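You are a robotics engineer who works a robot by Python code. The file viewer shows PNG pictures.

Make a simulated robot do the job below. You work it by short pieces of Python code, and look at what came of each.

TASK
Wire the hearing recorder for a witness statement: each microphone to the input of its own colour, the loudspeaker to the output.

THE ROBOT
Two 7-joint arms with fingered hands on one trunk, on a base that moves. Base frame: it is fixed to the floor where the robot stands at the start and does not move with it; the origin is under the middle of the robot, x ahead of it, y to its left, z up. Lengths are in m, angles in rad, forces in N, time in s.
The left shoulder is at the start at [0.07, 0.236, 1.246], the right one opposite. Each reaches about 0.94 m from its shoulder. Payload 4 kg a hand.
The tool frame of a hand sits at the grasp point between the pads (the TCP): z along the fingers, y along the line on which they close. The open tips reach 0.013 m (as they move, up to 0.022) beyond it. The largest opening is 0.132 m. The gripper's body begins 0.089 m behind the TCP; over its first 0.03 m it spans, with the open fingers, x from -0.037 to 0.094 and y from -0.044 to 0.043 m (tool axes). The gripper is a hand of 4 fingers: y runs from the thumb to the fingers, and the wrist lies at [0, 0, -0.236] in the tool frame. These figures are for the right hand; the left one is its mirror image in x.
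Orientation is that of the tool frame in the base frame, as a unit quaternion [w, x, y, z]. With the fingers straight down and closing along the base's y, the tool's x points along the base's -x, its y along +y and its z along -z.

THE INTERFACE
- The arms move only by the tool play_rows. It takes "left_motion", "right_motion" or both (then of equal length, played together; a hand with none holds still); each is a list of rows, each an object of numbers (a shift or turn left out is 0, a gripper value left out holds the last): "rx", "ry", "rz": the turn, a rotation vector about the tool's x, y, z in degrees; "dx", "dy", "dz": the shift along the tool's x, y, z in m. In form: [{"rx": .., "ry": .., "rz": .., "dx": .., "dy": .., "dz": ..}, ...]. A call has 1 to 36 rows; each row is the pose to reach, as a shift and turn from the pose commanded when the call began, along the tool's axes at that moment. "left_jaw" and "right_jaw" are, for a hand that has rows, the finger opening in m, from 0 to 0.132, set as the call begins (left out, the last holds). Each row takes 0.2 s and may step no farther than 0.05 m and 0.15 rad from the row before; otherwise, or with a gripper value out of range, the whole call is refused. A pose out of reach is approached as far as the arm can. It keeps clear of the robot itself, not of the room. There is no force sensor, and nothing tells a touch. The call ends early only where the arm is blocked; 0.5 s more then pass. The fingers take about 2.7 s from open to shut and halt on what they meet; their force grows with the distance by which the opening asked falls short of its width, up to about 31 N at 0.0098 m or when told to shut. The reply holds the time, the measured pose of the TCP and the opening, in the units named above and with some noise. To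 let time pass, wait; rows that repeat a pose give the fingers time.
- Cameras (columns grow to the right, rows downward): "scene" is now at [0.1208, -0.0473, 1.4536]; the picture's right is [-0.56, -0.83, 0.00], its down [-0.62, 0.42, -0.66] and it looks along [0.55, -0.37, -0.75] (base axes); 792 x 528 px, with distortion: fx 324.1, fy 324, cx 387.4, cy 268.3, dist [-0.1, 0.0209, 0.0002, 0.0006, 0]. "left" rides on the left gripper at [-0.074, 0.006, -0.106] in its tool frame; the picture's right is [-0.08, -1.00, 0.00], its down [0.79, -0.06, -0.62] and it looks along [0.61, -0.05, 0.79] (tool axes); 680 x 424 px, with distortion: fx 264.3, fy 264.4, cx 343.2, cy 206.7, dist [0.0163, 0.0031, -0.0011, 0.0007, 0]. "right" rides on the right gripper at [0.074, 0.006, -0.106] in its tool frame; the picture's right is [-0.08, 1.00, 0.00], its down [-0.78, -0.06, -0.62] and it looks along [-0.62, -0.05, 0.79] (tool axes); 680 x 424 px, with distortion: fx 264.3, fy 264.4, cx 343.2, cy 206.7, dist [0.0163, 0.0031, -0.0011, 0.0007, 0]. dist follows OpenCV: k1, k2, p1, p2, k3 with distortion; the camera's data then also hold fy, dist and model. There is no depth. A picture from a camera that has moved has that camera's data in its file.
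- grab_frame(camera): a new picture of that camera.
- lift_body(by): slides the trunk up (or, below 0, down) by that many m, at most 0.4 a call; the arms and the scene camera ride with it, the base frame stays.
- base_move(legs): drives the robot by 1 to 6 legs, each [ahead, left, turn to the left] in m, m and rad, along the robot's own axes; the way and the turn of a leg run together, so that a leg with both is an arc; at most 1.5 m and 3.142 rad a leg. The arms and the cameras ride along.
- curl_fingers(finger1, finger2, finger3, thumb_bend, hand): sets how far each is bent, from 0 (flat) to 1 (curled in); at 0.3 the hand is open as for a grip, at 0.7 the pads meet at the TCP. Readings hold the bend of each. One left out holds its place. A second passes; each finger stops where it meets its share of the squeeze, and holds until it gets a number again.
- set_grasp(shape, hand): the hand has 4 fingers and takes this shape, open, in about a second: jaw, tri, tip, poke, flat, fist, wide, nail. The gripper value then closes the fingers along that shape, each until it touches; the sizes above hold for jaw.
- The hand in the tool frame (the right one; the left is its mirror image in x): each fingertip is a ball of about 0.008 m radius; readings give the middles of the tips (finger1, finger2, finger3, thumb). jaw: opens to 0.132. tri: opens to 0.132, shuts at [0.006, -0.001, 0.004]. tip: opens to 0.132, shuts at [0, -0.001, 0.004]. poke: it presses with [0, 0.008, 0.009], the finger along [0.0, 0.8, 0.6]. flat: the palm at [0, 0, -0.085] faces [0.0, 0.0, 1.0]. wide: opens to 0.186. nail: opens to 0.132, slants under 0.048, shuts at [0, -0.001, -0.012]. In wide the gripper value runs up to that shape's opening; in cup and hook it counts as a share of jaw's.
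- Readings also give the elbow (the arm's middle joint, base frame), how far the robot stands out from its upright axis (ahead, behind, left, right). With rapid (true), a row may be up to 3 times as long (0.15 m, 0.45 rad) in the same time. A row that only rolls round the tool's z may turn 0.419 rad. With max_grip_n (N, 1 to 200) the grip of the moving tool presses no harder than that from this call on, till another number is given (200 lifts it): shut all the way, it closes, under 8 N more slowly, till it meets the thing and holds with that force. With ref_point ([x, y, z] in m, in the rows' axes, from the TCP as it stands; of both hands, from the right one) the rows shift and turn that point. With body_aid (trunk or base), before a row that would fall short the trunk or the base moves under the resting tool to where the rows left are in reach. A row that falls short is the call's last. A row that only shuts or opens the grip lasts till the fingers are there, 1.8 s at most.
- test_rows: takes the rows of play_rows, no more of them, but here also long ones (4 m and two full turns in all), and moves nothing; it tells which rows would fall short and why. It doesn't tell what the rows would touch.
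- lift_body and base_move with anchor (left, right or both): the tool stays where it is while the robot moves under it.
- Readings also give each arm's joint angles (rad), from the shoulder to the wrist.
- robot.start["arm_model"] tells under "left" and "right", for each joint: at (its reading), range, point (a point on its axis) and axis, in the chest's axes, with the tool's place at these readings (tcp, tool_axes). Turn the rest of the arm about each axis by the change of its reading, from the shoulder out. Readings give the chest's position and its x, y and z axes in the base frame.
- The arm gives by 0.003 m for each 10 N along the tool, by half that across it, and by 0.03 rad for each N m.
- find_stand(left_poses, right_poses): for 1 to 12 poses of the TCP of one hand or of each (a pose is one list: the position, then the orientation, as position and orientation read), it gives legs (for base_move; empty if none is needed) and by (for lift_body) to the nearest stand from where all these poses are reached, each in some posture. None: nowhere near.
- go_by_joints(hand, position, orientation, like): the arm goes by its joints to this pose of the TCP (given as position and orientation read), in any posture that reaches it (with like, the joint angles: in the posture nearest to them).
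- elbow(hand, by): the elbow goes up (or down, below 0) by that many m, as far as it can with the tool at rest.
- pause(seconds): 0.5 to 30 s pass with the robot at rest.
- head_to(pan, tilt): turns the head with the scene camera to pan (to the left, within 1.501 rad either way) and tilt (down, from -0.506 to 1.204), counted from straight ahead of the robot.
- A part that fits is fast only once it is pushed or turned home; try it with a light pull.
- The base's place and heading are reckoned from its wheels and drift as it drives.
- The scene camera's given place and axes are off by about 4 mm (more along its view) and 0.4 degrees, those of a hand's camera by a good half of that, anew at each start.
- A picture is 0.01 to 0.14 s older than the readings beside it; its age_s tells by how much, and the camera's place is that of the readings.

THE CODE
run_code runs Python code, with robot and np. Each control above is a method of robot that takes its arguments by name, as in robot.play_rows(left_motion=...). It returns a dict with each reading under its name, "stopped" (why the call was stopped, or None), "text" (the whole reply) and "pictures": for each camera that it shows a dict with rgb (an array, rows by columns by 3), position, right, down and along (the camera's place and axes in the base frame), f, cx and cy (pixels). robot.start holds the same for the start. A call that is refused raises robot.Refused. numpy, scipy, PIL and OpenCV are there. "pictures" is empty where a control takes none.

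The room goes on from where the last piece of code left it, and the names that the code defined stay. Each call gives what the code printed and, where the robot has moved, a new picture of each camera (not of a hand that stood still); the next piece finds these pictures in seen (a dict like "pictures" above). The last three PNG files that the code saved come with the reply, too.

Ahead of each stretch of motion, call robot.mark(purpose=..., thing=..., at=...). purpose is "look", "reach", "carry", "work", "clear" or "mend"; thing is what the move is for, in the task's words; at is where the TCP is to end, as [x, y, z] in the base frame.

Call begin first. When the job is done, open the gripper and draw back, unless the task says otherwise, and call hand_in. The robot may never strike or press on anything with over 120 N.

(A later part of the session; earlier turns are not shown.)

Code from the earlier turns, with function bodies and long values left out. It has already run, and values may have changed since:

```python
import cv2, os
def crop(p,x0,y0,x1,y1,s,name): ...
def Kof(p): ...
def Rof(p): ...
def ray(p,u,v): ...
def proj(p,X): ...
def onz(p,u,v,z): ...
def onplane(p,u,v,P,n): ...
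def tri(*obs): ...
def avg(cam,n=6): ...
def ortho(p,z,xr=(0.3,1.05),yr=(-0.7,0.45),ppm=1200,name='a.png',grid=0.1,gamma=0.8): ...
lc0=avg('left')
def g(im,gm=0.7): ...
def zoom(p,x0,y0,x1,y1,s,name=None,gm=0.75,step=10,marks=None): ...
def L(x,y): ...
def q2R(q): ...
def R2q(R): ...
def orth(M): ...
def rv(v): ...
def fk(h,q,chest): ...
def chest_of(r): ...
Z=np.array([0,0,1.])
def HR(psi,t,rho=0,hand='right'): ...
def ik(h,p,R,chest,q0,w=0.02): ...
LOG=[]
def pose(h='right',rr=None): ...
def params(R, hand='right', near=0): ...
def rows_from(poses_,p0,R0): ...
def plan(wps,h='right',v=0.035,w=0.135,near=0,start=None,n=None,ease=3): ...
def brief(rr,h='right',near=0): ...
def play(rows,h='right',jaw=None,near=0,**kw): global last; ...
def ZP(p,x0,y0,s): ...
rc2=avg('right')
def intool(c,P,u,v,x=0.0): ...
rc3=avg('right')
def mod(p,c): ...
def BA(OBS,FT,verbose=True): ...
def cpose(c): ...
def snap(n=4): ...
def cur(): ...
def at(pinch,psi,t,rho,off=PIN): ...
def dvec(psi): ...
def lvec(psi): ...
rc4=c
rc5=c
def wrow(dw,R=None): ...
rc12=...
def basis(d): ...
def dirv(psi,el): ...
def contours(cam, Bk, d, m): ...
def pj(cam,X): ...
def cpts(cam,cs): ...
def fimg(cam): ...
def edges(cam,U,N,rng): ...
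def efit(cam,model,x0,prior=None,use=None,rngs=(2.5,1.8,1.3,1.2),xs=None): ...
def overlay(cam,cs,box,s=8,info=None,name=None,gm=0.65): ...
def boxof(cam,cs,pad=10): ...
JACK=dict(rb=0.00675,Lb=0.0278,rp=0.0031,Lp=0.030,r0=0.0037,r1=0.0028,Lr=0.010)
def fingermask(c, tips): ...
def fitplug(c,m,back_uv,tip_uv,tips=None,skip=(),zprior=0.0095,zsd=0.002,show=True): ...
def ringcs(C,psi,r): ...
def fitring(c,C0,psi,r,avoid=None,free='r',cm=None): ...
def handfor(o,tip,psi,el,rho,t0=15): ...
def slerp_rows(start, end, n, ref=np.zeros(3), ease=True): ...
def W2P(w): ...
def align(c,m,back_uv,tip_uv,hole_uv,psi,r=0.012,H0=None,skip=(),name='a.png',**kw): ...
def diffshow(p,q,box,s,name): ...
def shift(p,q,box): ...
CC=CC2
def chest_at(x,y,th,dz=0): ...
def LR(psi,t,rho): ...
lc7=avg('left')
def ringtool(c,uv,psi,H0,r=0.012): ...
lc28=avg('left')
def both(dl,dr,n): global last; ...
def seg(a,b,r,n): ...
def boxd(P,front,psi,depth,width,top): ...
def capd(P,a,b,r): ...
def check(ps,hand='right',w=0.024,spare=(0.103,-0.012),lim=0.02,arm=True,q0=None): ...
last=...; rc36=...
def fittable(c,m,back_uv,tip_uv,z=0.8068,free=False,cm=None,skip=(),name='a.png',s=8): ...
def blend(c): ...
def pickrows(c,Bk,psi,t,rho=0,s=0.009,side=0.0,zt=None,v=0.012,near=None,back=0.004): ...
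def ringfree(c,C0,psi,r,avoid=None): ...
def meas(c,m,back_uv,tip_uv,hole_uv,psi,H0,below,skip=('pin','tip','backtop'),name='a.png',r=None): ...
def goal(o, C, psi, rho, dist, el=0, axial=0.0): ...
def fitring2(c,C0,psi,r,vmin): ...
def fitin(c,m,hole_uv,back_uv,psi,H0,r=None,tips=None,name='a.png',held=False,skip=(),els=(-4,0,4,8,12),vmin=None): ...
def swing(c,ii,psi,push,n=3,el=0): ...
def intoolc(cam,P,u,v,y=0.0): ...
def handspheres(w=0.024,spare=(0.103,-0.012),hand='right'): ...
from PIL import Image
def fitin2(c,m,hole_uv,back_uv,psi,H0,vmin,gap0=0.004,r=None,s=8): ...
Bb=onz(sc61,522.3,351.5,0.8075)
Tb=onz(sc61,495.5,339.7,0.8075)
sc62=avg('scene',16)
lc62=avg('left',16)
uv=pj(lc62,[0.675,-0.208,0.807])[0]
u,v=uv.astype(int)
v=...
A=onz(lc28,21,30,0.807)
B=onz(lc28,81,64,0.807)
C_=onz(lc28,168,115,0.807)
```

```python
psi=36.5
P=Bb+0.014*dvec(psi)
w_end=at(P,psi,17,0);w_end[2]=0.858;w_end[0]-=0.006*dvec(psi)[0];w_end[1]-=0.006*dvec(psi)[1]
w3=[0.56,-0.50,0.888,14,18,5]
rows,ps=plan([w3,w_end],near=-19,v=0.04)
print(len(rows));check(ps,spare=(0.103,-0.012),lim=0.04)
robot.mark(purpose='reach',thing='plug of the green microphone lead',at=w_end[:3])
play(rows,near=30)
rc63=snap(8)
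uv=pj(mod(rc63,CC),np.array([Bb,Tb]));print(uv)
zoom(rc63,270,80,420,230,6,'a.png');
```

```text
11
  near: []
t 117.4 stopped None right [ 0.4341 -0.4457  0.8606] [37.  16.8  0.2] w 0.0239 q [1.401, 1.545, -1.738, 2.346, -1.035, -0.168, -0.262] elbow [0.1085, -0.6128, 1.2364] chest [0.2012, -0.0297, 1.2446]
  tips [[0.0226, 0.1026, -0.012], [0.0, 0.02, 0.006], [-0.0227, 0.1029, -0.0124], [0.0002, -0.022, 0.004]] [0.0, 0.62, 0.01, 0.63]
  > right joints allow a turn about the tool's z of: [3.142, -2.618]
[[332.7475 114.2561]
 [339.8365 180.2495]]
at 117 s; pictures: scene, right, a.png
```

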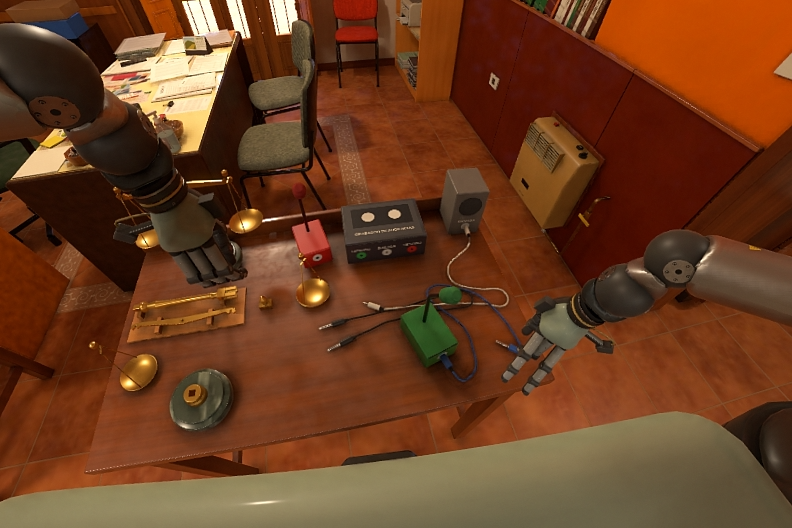

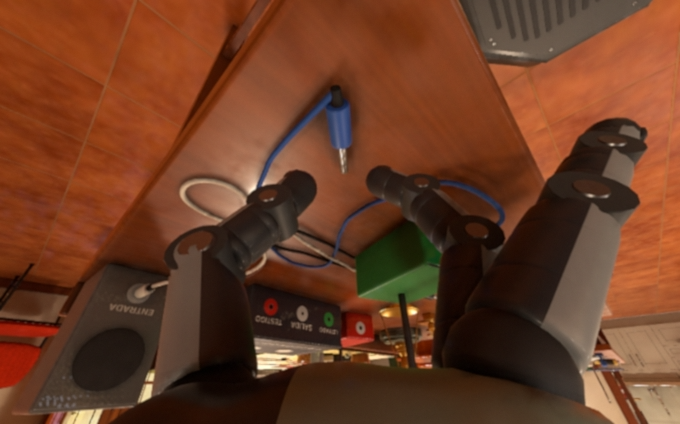

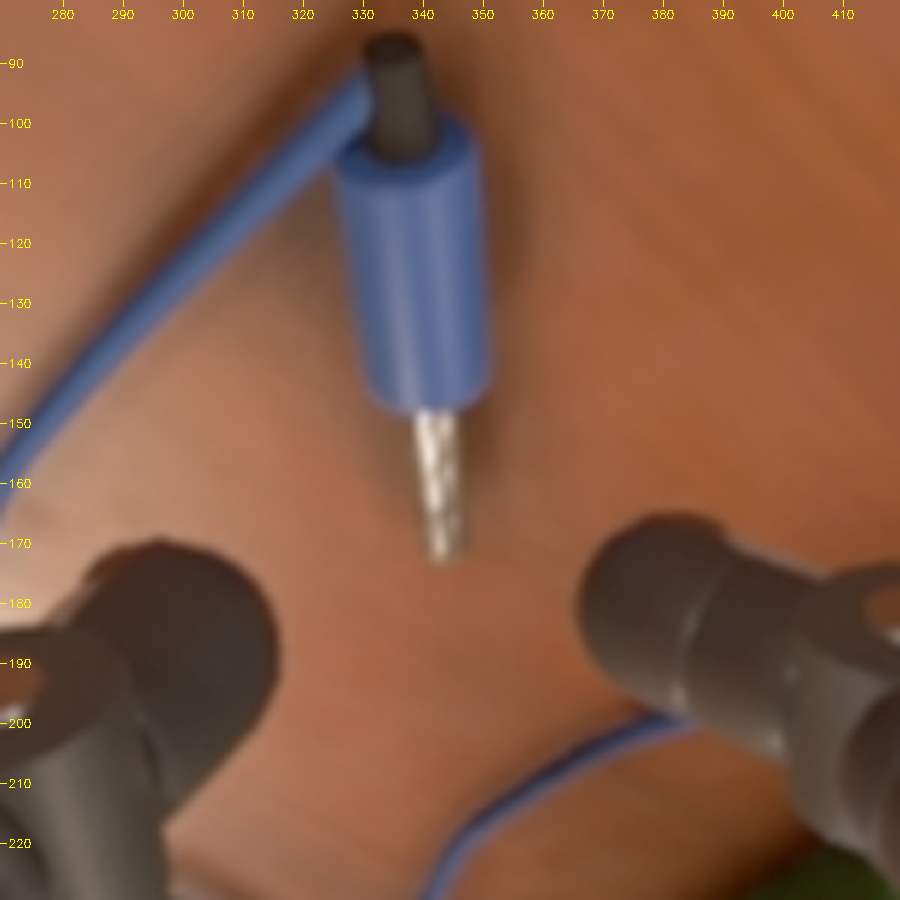

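```python
Bk,psb=fittable(rc63,JACK,(337,104.5),(343.8,171),name='a.png')
cm=mod(rc63,CC)
for uv in [(328,96),(320,103),(310,113),(300,123.5),(290,134),(280,146.5),(271,158),(262,180)]:
    X=onz(cm,*uv,0.8035)-Bk;print(uv,'along %.1f left %.1f'%(X@dvec(psb)*1000,X@lvec(psb)*1000))
ortho(cm,0.805,(0.39,0.53),(-0.52,-0.38),6000,'b.png',0.02);
```

```text
back [ 0.4223 -0.4504] heading 37.1
(328, 96) along -2.9 left -4.8
(320, 103) along 1.0 left -9.9
(310, 113) along 7.0 left -16.9
(300, 123.5) along 13.9 left -24.4
(290, 134) along 21.3 left -32.6
(280, 146.5) along 31.1 left -41.8
(271, 158) along 41.0 left -51.1
(262, 180) along 63.5 left -65.2
at 117 s; pictures: a.png, b.png
```

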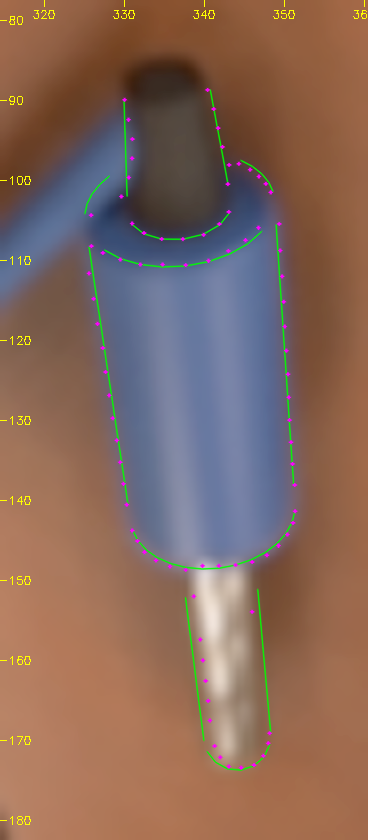

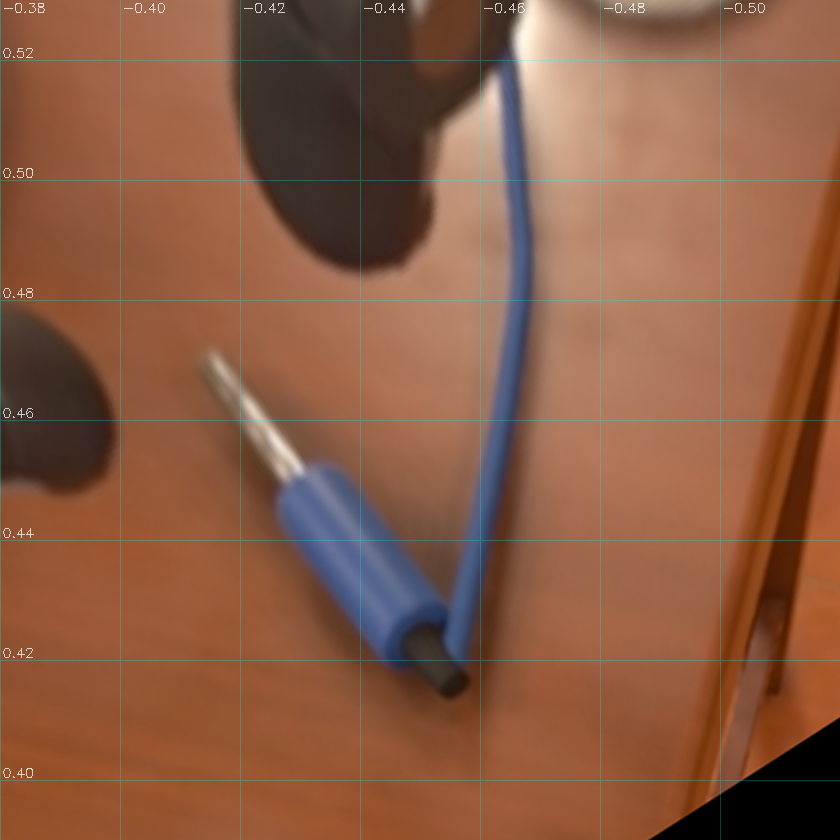

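```python
(rows,ps),w1=pickrows(rc63,Bk,psb,17,rho=0.5,s=0.0165,side=-0.0005,back=-0.002)
print(len(rows),np.round(w1,4));check(ps,w=0.019,lim=0.02)
robot.mark(purpose='reach',thing='plug of the green microphone lead',at=w1[:3])
play(rows,jaw=0.019,near=30)
rc64=snap(6)
zoom(rc64,280,130,400,260,7,'a.png');print(last['chest axes'])
```

```text
7 [ 0.4335 -0.4402  0.8129 37.1217 17.      0.5   ]
  near: [('thumb', 'table', -1.3, 6), ('finger', 'table', -1.2, 6), ('spare', 'table', 8.0, 6)]
t 119.3 stopped None right [ 0.4359 -0.4439  0.8151] [37.  17.1 -0. ] w 0.0203 q [1.295, 1.491, -1.798, 2.269, -0.887, -0.246, -0.347] elbow [0.1272, -0.6183, 1.22] chest [0.2002, -0.0295, 1.2444]
  tips [[0.0231, 0.0983, -0.0088], [0.0003, 0.0167, 0.005], [-0.0229, 0.1017, -0.0125], [0.0006, -0.0182, 0.0029]] [0.04, 0.65, 0.02, 0.64]
  > right joints allow a turn about the tool's z of: [3.316, -2.618]
[[0.9456, -0.3253, -0.0021], [0.3253, 0.9456, -0.0001], [0.002, -0.0006, 1.0]]
at 119 s; pictures: scene, right, a.png
```

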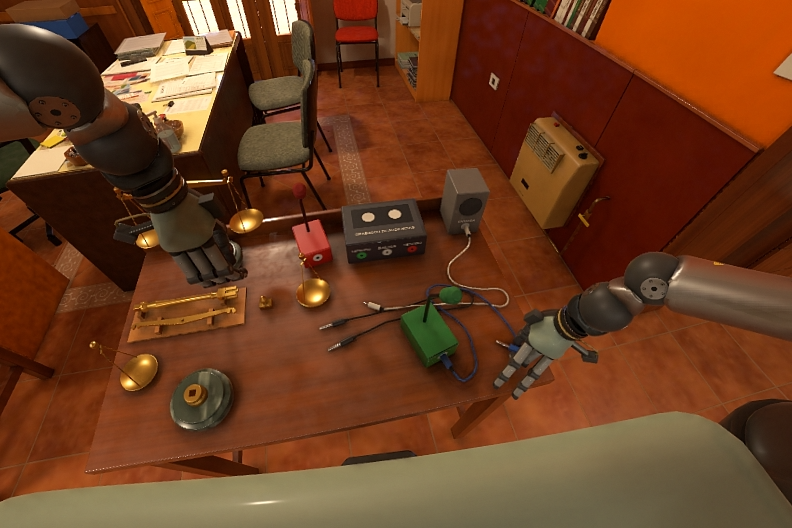

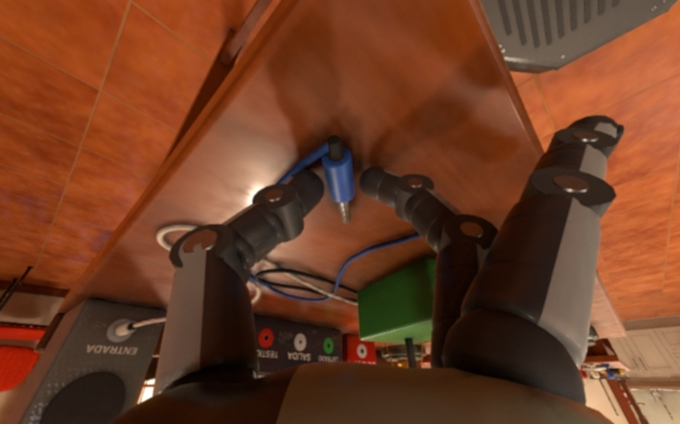

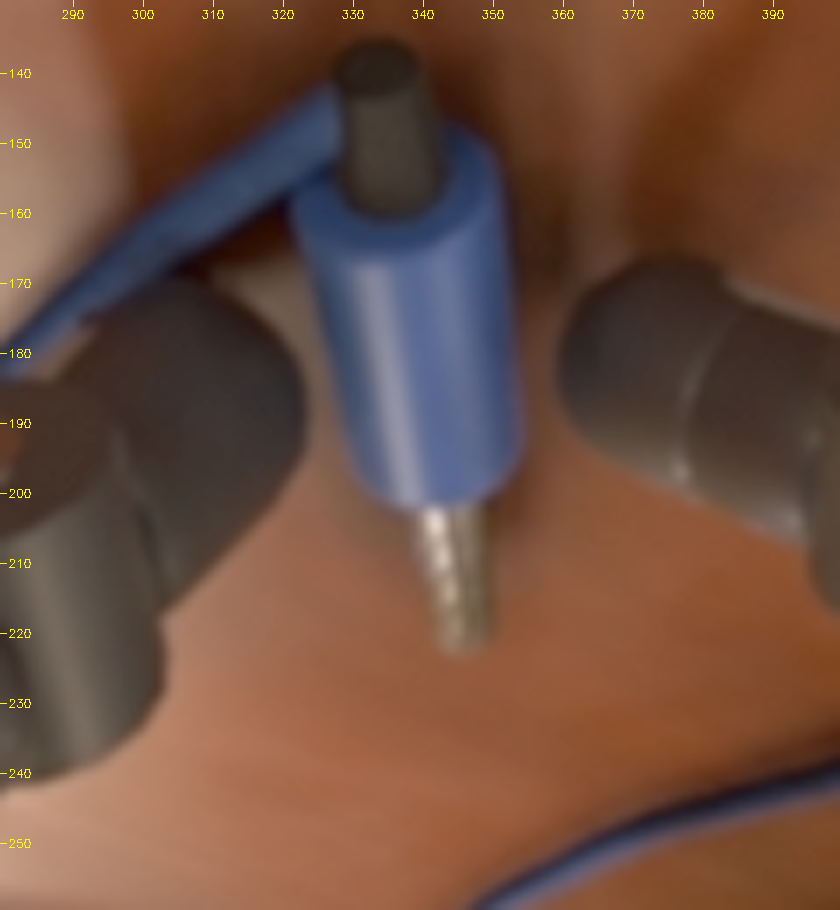

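```python
robot.mark(purpose='reach',thing='plug of the green microphone lead',at=list(pose()[0]))
play([wrow([0,0,0.0008])],jaw=0.0,near=30,max_grip_n=5)
rc65=snap(4)
print(last['chest axes'])
if last['right_width']<0.016:
    pass
zoom(rc65,280,130,400,260,7,'a.png');
```

```text
t 120.0 stopped None right [ 0.437  -0.4435  0.8158] [36.9 17.1 -0.1] w 0.0082 q [1.297, 1.491, -1.794, 2.271, -0.892, -0.244, -0.342] elbow [0.1272, -0.6183, 1.22] chest [0.2017, -0.0313, 1.2453]
  tips [[0.0231, 0.0983, -0.0088], [0.0001, 0.0116, 0.0054], [-0.0229, 0.1017, -0.0125], [0.0001, -0.0162, 0.004]] [0.04, 0.67, 0.02, 0.66]
  > right joints allow a turn about the tool's z of: [3.316, -2.618]
[[0.9456, -0.3254, -0.0024], [0.3254, 0.9456, 0.0004], [0.0021, -0.0011, 1.0]]
at 120 s; pictures: scene, right, a.png
```

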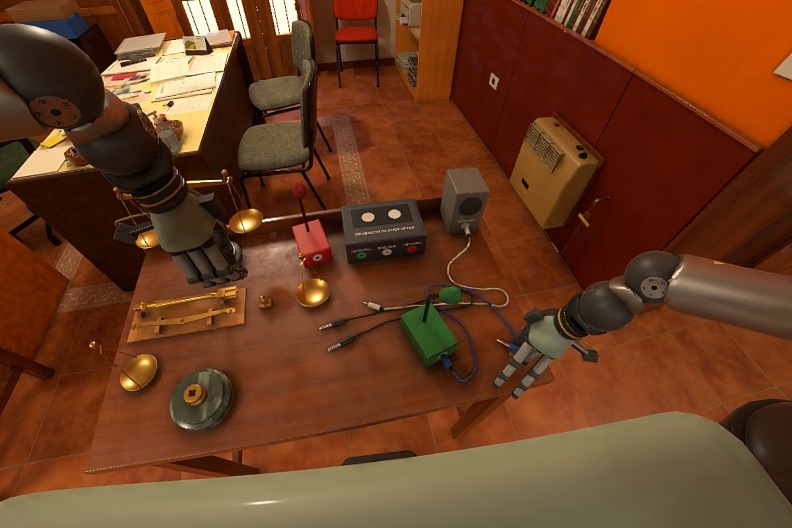

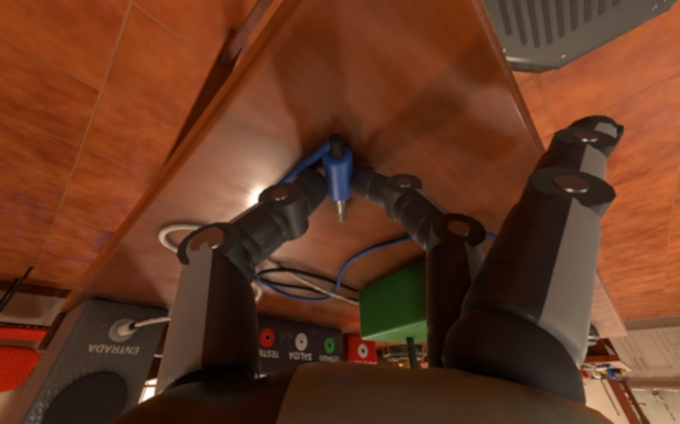

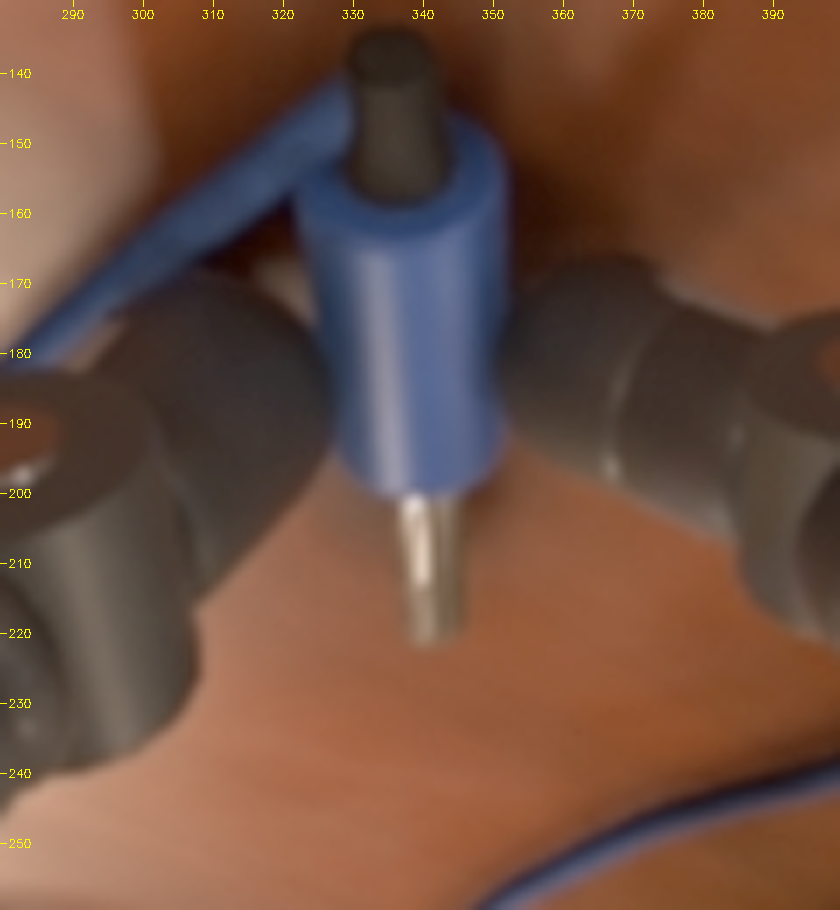

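```python
p0,R0=pose()
robot.mark(purpose='carry',thing='plug of the green microphone lead',at=list(p0+[0.002,0,0.036]))
play([wrow([0.002*z/0.036,0,z]) for z in (0.003,0.008,0.015,0.023,0.031,0.036)],near=30)
rc66=snap(6)
zoom(rc66,280,120,400,250,7,'a.png');
```

```text
t 121.7 stopped None right [ 0.438  -0.4438  0.8487] [36.8 17.   0.3] w 0.0001 q [1.353, 1.522, -1.724, 2.325, -1.007, -0.185, -0.272] elbow [0.1188, -0.6156, 1.2301] chest [0.2018, -0.0315, 1.2453]
  tips [[0.0225, 0.1017, -0.0113], [-0.0004, 0.0058, 0.0052], [-0.0228, 0.1017, -0.0122], [-0.0003, -0.0096, 0.0044]] [0.02, 0.71, 0.03, 0.7]
  > right joints allow a turn about the tool's z of: [3.142, -2.618]
at 122 s; pictures: scene, right, a.png
```

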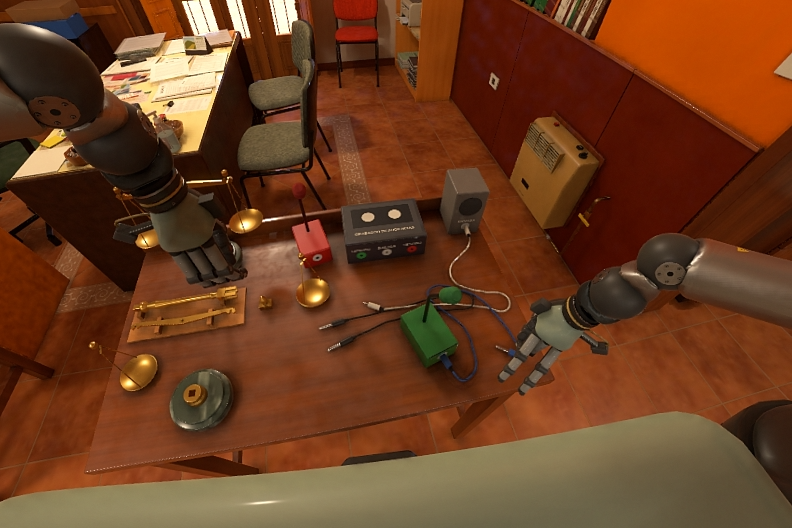

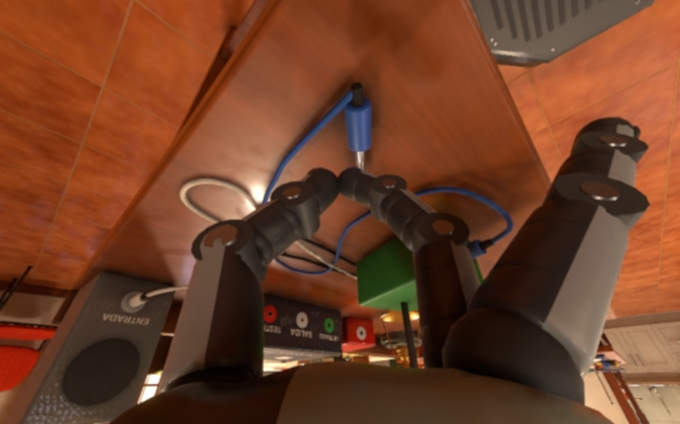

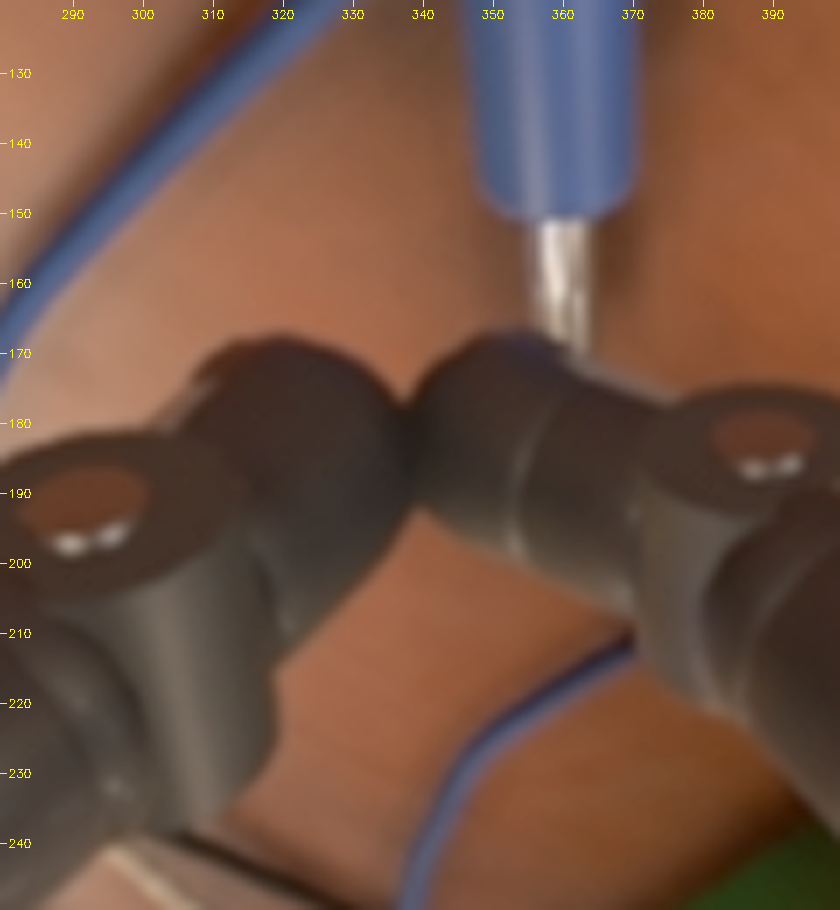

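```python
for r_ in LOG[-4:]+[x for x in LOG if x['time'] in (24.0,24.7,27.1,82.3,83.4,84.5)]:
    P_,R_,_=fk('right',np.array(r_['right_joint angles']),chest_of(r_))
    print(r_['time'],r_['right_position'],P_.round(4),r_['right_width'],r_['right_fingertips'][1],r_['right_fingertips'][3],r_['chest position'])
for c in (rc63,rc64,rc65,rc66): print(c['tool'][0])
Bk,psb=fittable(rc66,JACK,(357.5,103),(361,175),name='a.png',skip=('tip','pin'))
cm=mod(rc66,CC)
for uv in [(348,96),(335,110),(320,125.5),(305,139.5),(290,154)]:
    X=onz(cm,*uv,0.8035)-Bk;print(uv,'along %.1f left %.1f'%(X@dvec(psb)*1000,X@lvec(psb)*1000))
zoom(rc66,270,70,400,200,7,'b.png');
```

```text
117.4 [0.4341, -0.4457, 0.8606] [ 0.4318 -0.4425  0.8619] 0.0239 [0.0, 0.02, 0.006] [0.0002, -0.022, 0.004] [0.2012, -0.0297, 1.2446]
119.3 [0.4359, -0.4439, 0.8151] [ 0.4337 -0.4411  0.8167] 0.0203 [0.0003, 0.0167, 0.005] [0.0006, -0.0182, 0.0029] [0.2002, -0.0295, 1.2444]
120.0 [0.437, -0.4435, 0.8158] [ 0.4359 -0.4424  0.819 ] 0.0082 [0.0001, 0.0116, 0.0054] [0.0001, -0.0162, 0.004] [0.2017, -0.0313, 1.2453]
121.7 [0.438, -0.4438, 0.8487] [ 0.4361 -0.4422  0.8526] 0.0001 [-0.0004, 0.0058, 0.0052] [-0.0003, -0.0096, 0.0044] [0.2018, -0.0315, 1.2453]
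24.0 [0.4923, -0.3857, 0.8154] [ 0.4884 -0.3834  0.8181] 0.0226 [-0.0001, 0.0194, 0.0045] [0.0001, -0.0198, 0.0028] [0.0029, -0.0005, 1.2433]
24.7 [0.492, -0.3856, 0.8158] [ 0.4892 -0.384   0.8196] 0.0139 [0.0004, 0.013, 0.0047] [0.0, -0.0177, 0.0026] [0.0048, -0.0002, 1.2435]
27.1 [0.4237, -0.3791, 0.8188] [ 0.4198 -0.3769  0.8206] 0.008 [0.0, 0.009, 0.0047] [-0.0002, -0.0161, 0.0031] [0.0043, -0.0021, 1.2427]
82.3 [0.7363, -0.2265, 0.8151] [ 0.7343 -0.223   0.8168] 0.0204 [0.0, 0.0181, 0.0047] [0.0005, -0.019, 0.0028] [0.2016, -0.0284, 1.2399]
83.4 [0.7378, -0.2257, 0.8153] [ 0.7348 -0.2233  0.8166] 0.0046 [0.0001, 0.0092, 0.005] [-0.0002, -0.0144, 0.0037] [0.2019, -0.0284, 1.2399]
84.5 [0.733, -0.2286, 0.8296] [ 0.7299 -0.2261  0.8309] 0.0049 [0.0006, 0.0094, 0.0044] [-0.0002, -0.0144, 0.0037] [0.2021, -0.0287, 1.2399]
[ 0.4315 -0.443   0.8599]
[ 0.4349 -0.442   0.8153]
[ 0.436  -0.4421  0.8153]
[ 0.435  -0.4419  0.8503]
back [ 0.4146 -0.4437] heading 37.7
(348, 96) along -2.4 left -4.5
(335, 110) along 5.2 left -12.3
(320, 125.5) along 14.5 left -22.1
(305, 139.5) along 23.8 left -33.0
(290, 154) along 34.6 left -45.2
at 122 s; pictures: a.png, b.png
```

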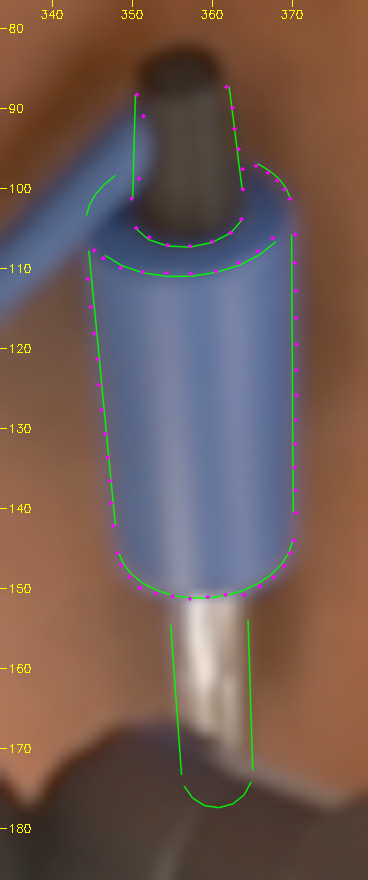

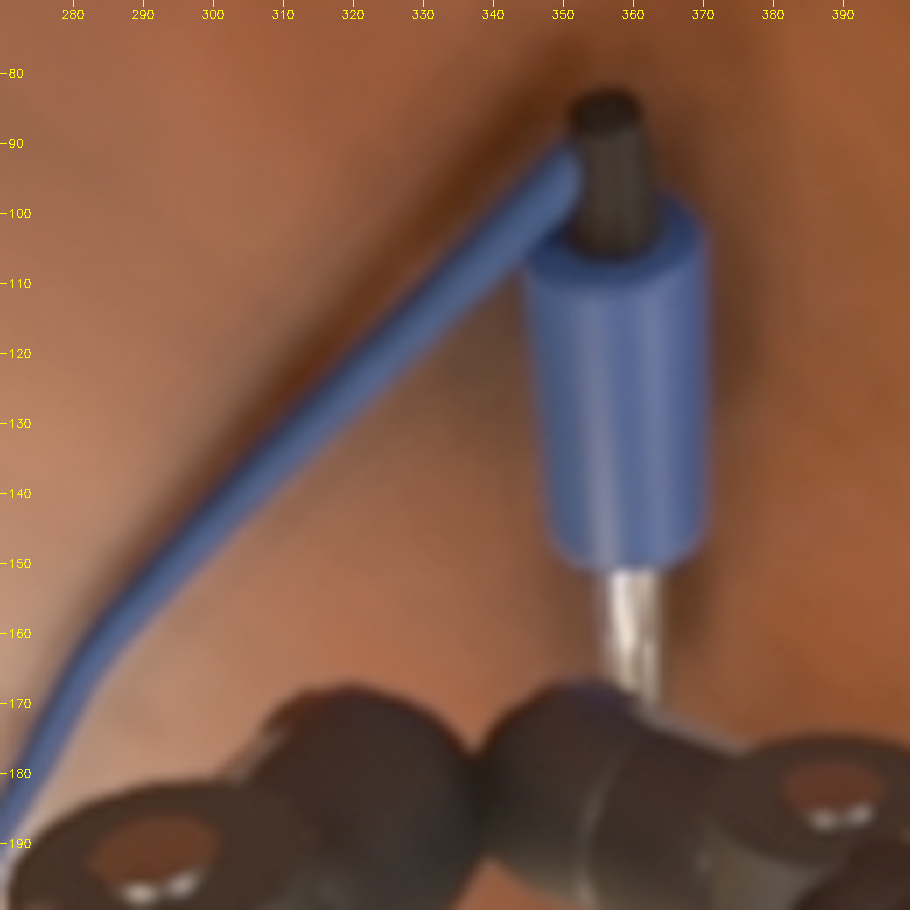

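```python
ims=[]
for n in ['rc10','rc11','rc12','rc13','rc14','rc37','rc38','rc39','rc64','rc65']:
    c=globals()[n]
    z_=zoom(c,300,135,380,240,4); cv2.putText(z_,n,(230,410),0,0.7,(0,255,0),2); ims.append(z_);print(n,c['tool'][0],params(c['tool'][1],near=90).round(1))
Image.fromarray(np.vstack([np.hstack(ims[i:i+5]) for i in range(0,len(ims),5)])).save('a.png')
```

```text
rc10 [ 0.492  -0.3853  0.8163] [169.6  14.7   1.3]
rc11 [ 0.4922 -0.3867  0.8161] [169.5  14.6   1.7]
rc12 [ 0.4234 -0.3779  0.8201] [174.1  14.8   2.1]
rc13 [ 0.4235 -0.3779  0.8199] [174.1  14.8   2.1]
rc14 [ 0.4063 -0.2866  0.8402] [-0.1 15.1  5. ]
rc37 [ 0.7352 -0.227   0.8142] [73.3 20.  -0.3]
rc38 [ 0.7362 -0.227   0.817 ] [73.3 20.  -0.4]
rc39 [ 0.7319 -0.2286  0.8304] [73.1 20.  -0.1]
rc64 [ 0.4349 -0.442   0.8153] [36.9 17.1 -0.1]
rc65 [ 0.436  -0.4421  0.8153] [36.9 17.1 -0. ]
at 122 s; pictures: a.png
```

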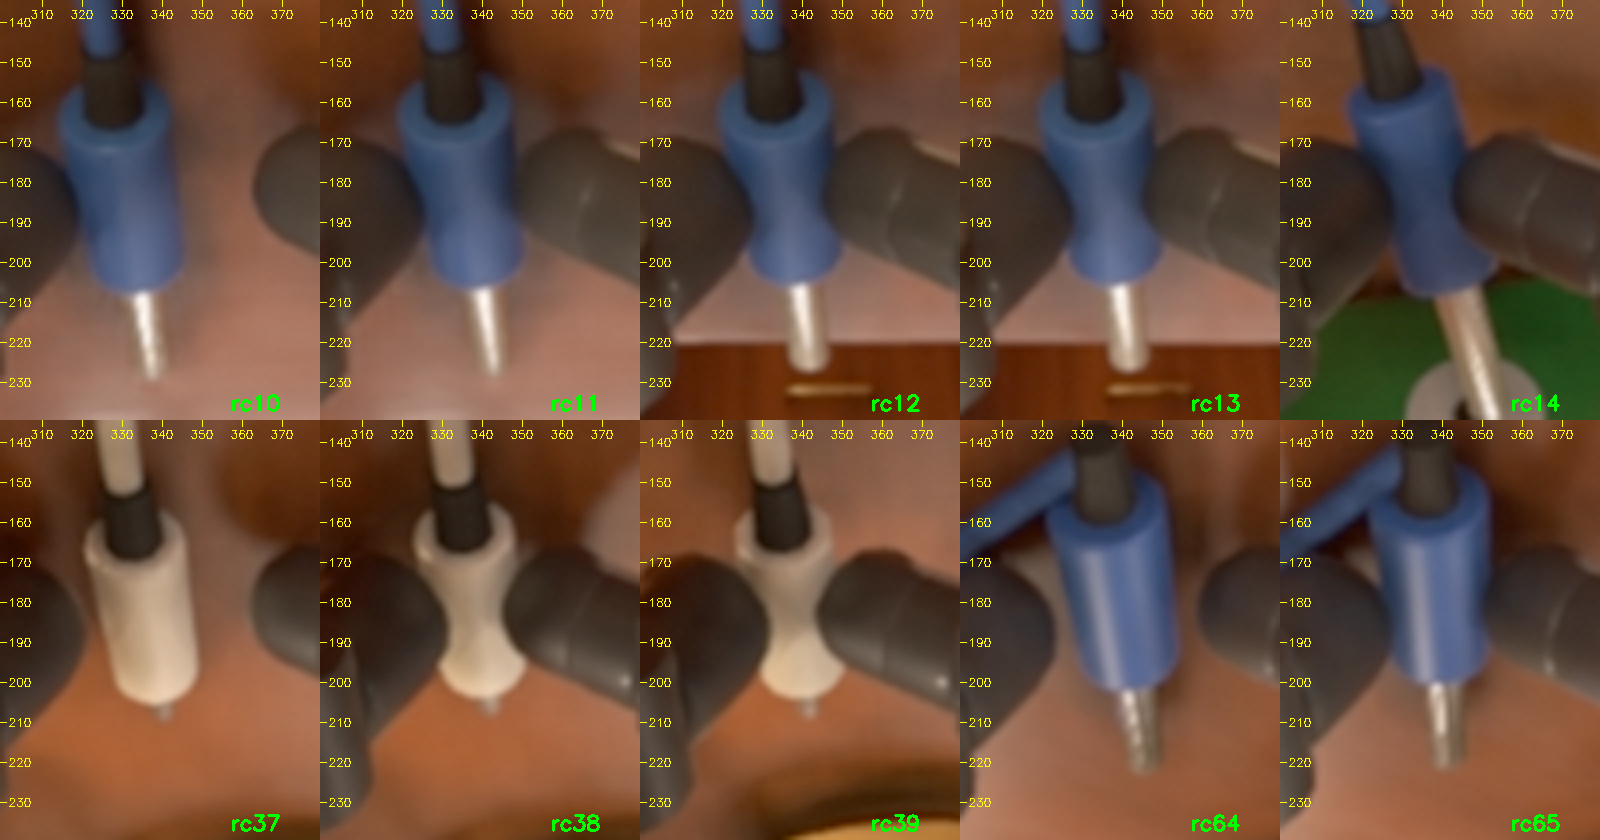

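```python
P=Bk+0.016*dvec(psb)-0.0005*lvec(psb)
w1=at(P,psb,17,0.5);w1[2]=rc66['tool'][0][2]-0.0345
w0=list(w1);w0[2]+=0.02
# the fingers open on the way down; the slow start gives them time
rows,ps=plan([w0,w1],near=psb,v=0.012,start=rc66['tool']);print(len(rows))
robot.mark(purpose='mend',thing='plug of the green microphone lead',at=w1[:3])
play(rows,jaw=0.019,near=30)
rc67=snap(6);print(last['chest axes'],rc67['tool'][0])
zoom(rc67,280,130,400,260,7,'a.png');
```

```text
7
t 123.5 stopped None right [ 0.4273 -0.4353  0.8159] [38.  17.   0.5] w 0.0192 q [1.269, 1.497, -1.775, 2.295, -0.899, -0.251, -0.346] elbow [0.1256, -0.6144, 1.2214] chest [0.2017, -0.0314, 1.2454]
  tips [[0.0225, 0.1017, -0.0113], [-0.0006, 0.0177, 0.0051], [-0.0234, 0.1026, -0.0114], [0.0007, -0.0189, 0.0037]] [0.01, 0.64, 0.01, 0.64]
  > right joints allow a turn about the tool's z of: [3.316, -2.618]
[[0.9456, -0.3254, -0.0024], [0.3254, 0.9456, 0.0004], [0.0021, -0.0012, 1.0]] [ 0.4257 -0.4332  0.8163]
at 124 s; pictures: scene, right, a.png
```

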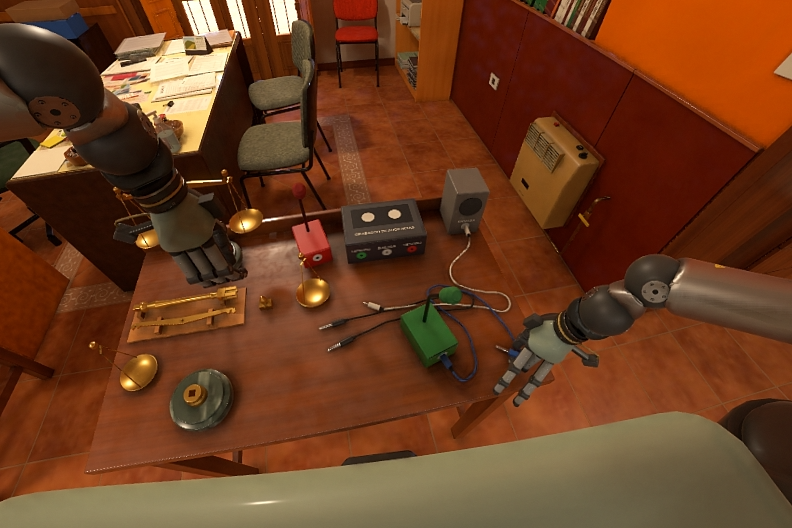

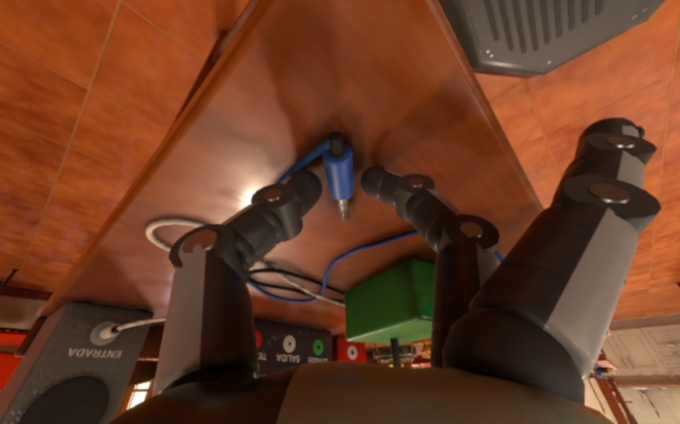

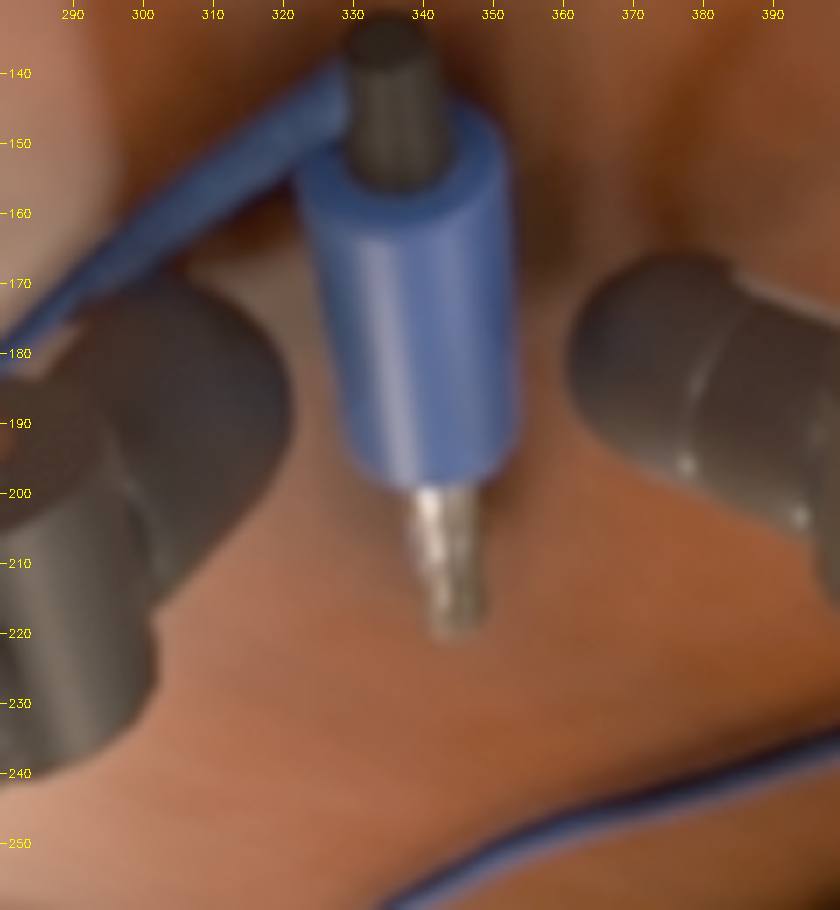

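```python
dw=-dvec(psb)*0.002-Z*0.0004
play([wrow(dw)]*2,jaw=0.0,near=30,max_grip_n=5)
rc68=snap(4)
print(last['chest axes'],rc68['tool'][0])
diffshow(rc65,rc68,(300,130,380,240),7,'a.png')
```

```text
t 124.4 stopped None right [ 0.4288 -0.4368  0.8162] [37.8 16.9  0.2] w 0.0063 q [1.267, 1.503, -1.775, 2.297, -0.895, -0.251, -0.351] elbow [0.1206, -0.6165, 1.221] chest [0.2016, -0.0311, 1.2454]
  tips [[0.0229, 0.1033, -0.0127], [0.0002, 0.0115, 0.0059], [-0.0234, 0.1026, -0.0114], [-0.0002, -0.0155, 0.0038]] [0.01, 0.67, 0.01, 0.67]
  > right joints allow a turn about the tool's z of: [3.316, -2.618]
[[0.9456, -0.3254, -0.0022], [0.3254, 0.9456, 0.0003], [0.002, -0.001, 1.0]] [ 0.4262 -0.4363  0.8161]
at 124 s; pictures: scene, right, a.png
```

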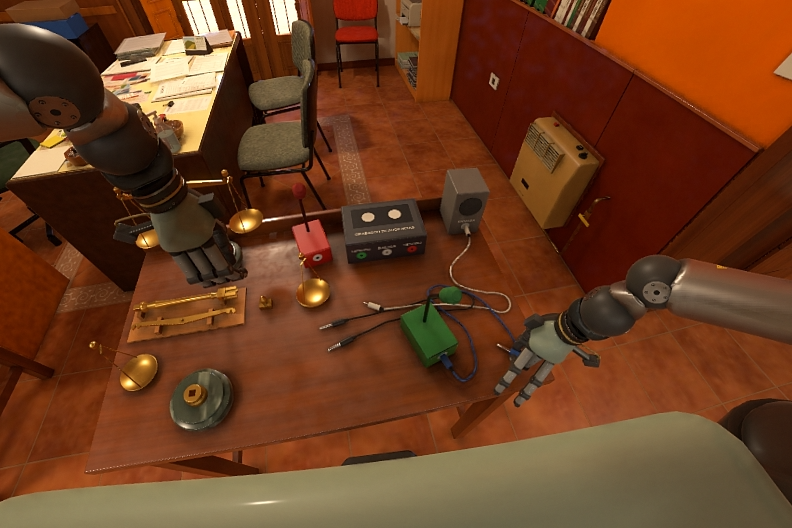

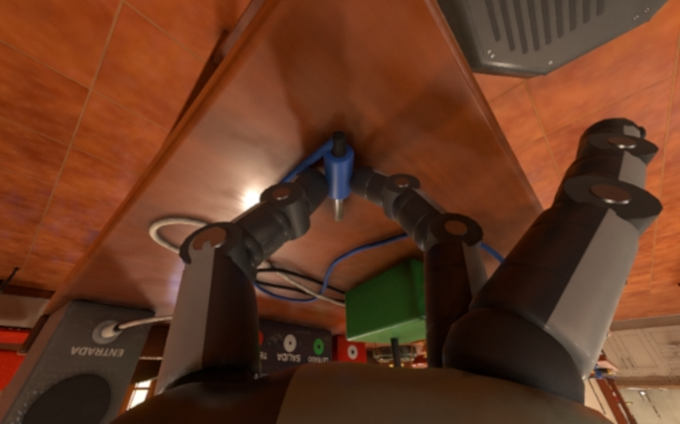

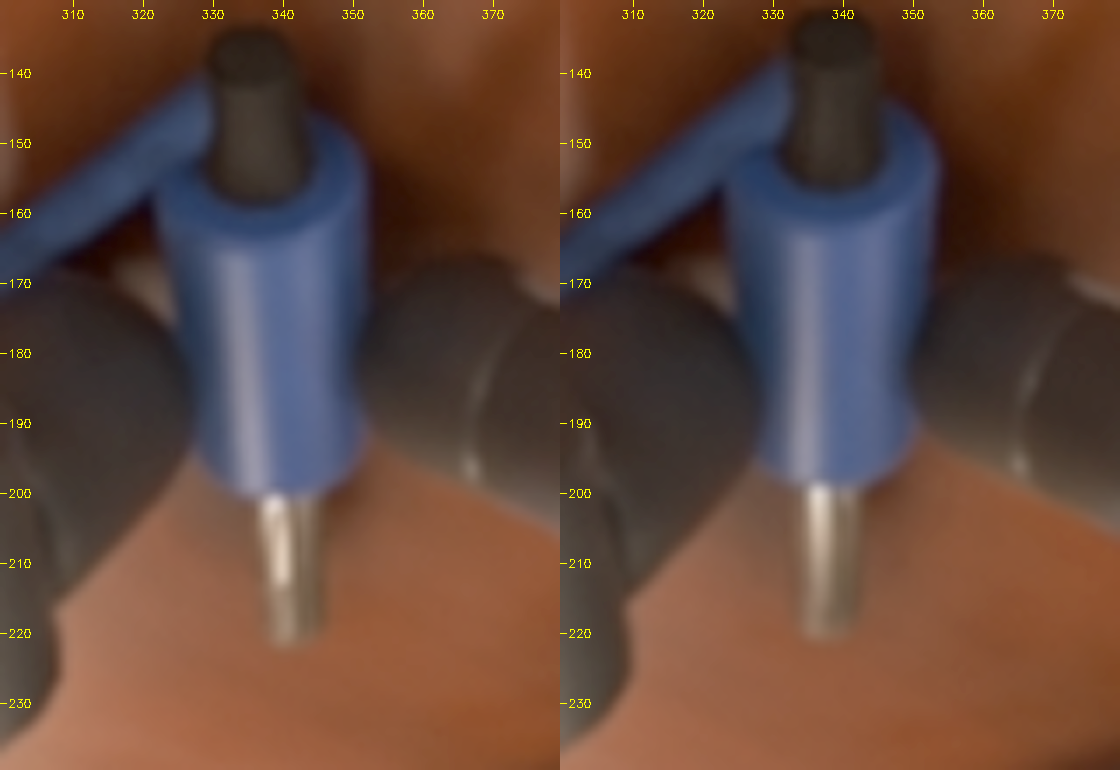

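```python
for n,c,b,t_ in [('rc12',rc12,(333.5,161),(342.5,224)),('rc65',rc65,(337,155),(341.5,218)),('rc68',rc68,(338.5,152.5),(338,218))]:
    print(n);o=fitplug(c,JACK,b,t_,tips=[[0,0,0],[0,0.011,0.005],[0,0,0],[0,-0.015,0.004]],zprior=0.0045+0.006,zsd=0.01,skip=('backtop',))
    print(' back z',o['Bk'][2])
Image.fromarray(np.vstack([np.hstack([rc2['rgb'],rc3['rgb']]),np.hstack([rc4['rgb'],rc5['rgb']])])).save('a.png')
print([ (r_['time'],r_['right_shape'],r_['right_fingertips']) for r_ in LOG[:3]])
```

```text
rc12
init [11.8835 -2.7859  7.7429] [ 0.  13.9] | fit [11.7598 -3.0319  8.7856] [-0.2 14.2] sd [0.27 0.05 0.49] [0.1  0.24] below,along [ 7.0476 10.3404]
 tip [ 0.3753 -0.3702  0.809 ] heading 173.9 elev 0.5
 back z 0.8084524110320104
rc65
init [15.7812 -0.679   6.1105] [-2.6 16.4] | fit [17.3728 -0.5886  4.228 ] [-2.5 17.2] sd [0.36 0.05 0.66] [0.1  0.27] below,along [ 4.8654 16.7225]
 tip [ 0.4716 -0.419   0.8061] heading 34.5 elev -0.1
 back z 0.8061983514679472
rc68
init [17.0122  0.142   6.1058] [-5.8 15.2] | fit [18.7102  0.2254  3.8342] [-5.9 16.9] sd [0.35 0.05 0.66] [0.11 0.27] below,along [ 4.7948 18.2227]
 tip [ 0.4617 -0.4156  0.807 ] heading 32.2 elev -0.0
 back z 0.8070252190729609
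[(9.9, 'nail', [[0.0236, 0.1017, -0.0113], [-0.0006, 0.0179, -0.0115], [-0.0229, 0.1017, -0.0117], [0.0003, -0.0234, -0.0118]]), (11.0, 'nail', [[0.0229, 0.1012, -0.0114], [0.0002, 0.0201, -0.0115], [-0.0234, 0.101, -0.0113], [0.0003, -0.0234, -0.0118]]), (14.5, 'tip', [[0.0234, 0.1008, -0.01], [0.0, 0.0188, 0.0051], [-0.0225, 0.1008, -0.01], [-0.0005, -0.0234, 0.0043]])]
at 124 s; pictures: a.png
```

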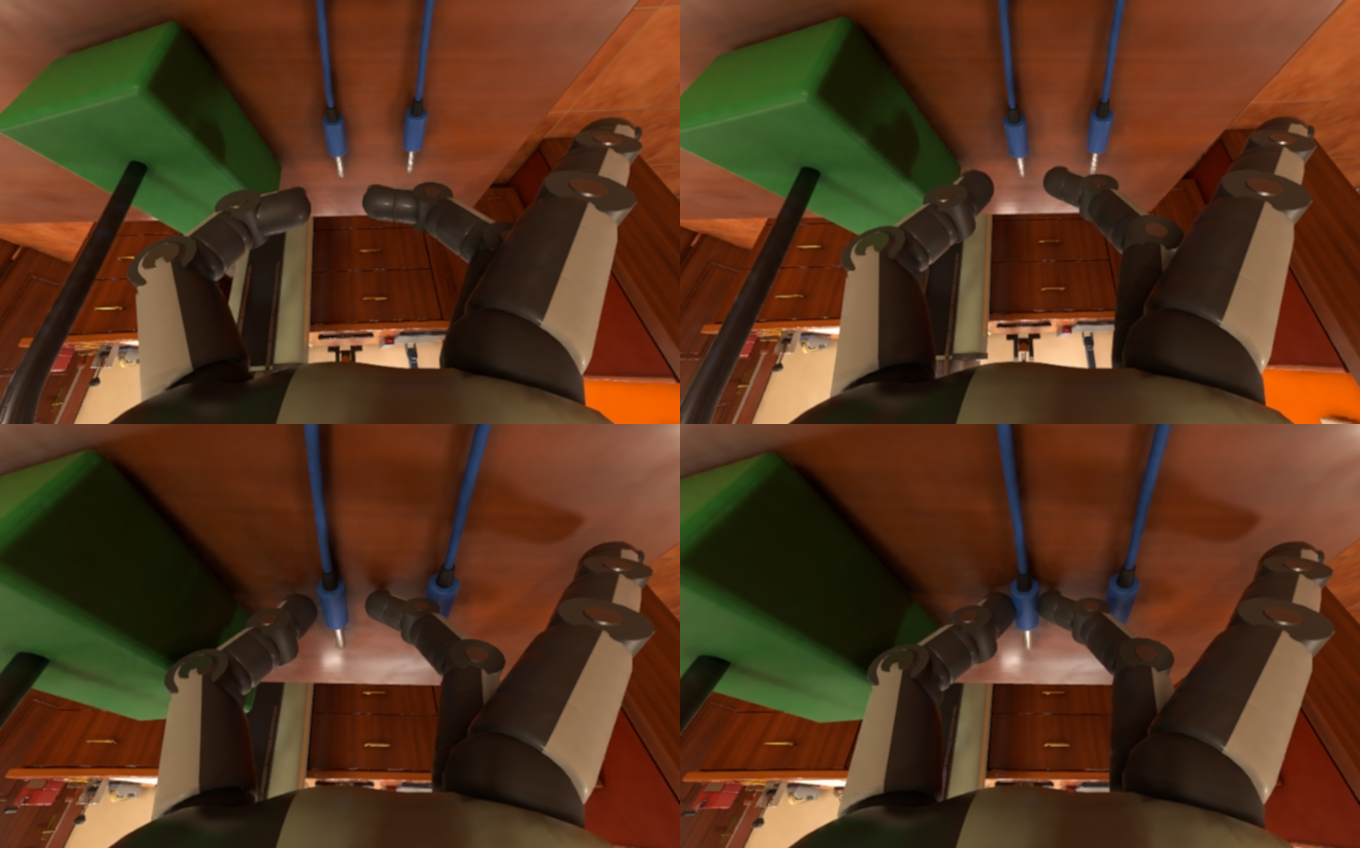

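```python
p0,R0=pose()
robot.mark(purpose='carry',thing='plug of the green microphone lead',at=list(p0+[0,0,0.008]))
play([wrow(Z*z+dvec(psb)*0.001*min(1,z/0.002)) for z in (0.0007,0.0013,0.0019,0.0025,0.0031,0.0037,0.0044,0.0053,0.0065,0.008)],near=30)
rc69=snap(4)
print(last['chest axes'],rc69['tool'][0])
diffshow(rc68,rc69,(300,130,380,240),7,'a.png')
```

```text
t 126.9 stopped None right [ 0.4282 -0.4342  0.8215] [37.9 16.9  0.5] w 0.0061 q [1.278, 1.508, -1.763, 2.309, -0.918, -0.241, -0.335] elbow [0.1219, -0.617, 1.225] chest [0.2018, -0.0315, 1.2453]
  tips [[0.0229, 0.0901, -0.0028], [0.0007, 0.0091, 0.0047], [-0.0231, 0.0933, -0.0031], [0.0004, -0.0139, 0.0028]] [0.14, 0.69, 0.1, 0.67]
  > right joints allow a turn about the tool's z of: [3.316, -2.618]
[[0.9456, -0.3254, -0.0025], [0.3254, 0.9456, 0.0005], [0.0022, -0.0013, 1.0]] [ 0.4251 -0.4342  0.822 ]
at 127 s; pictures: scene, right, a.png
```

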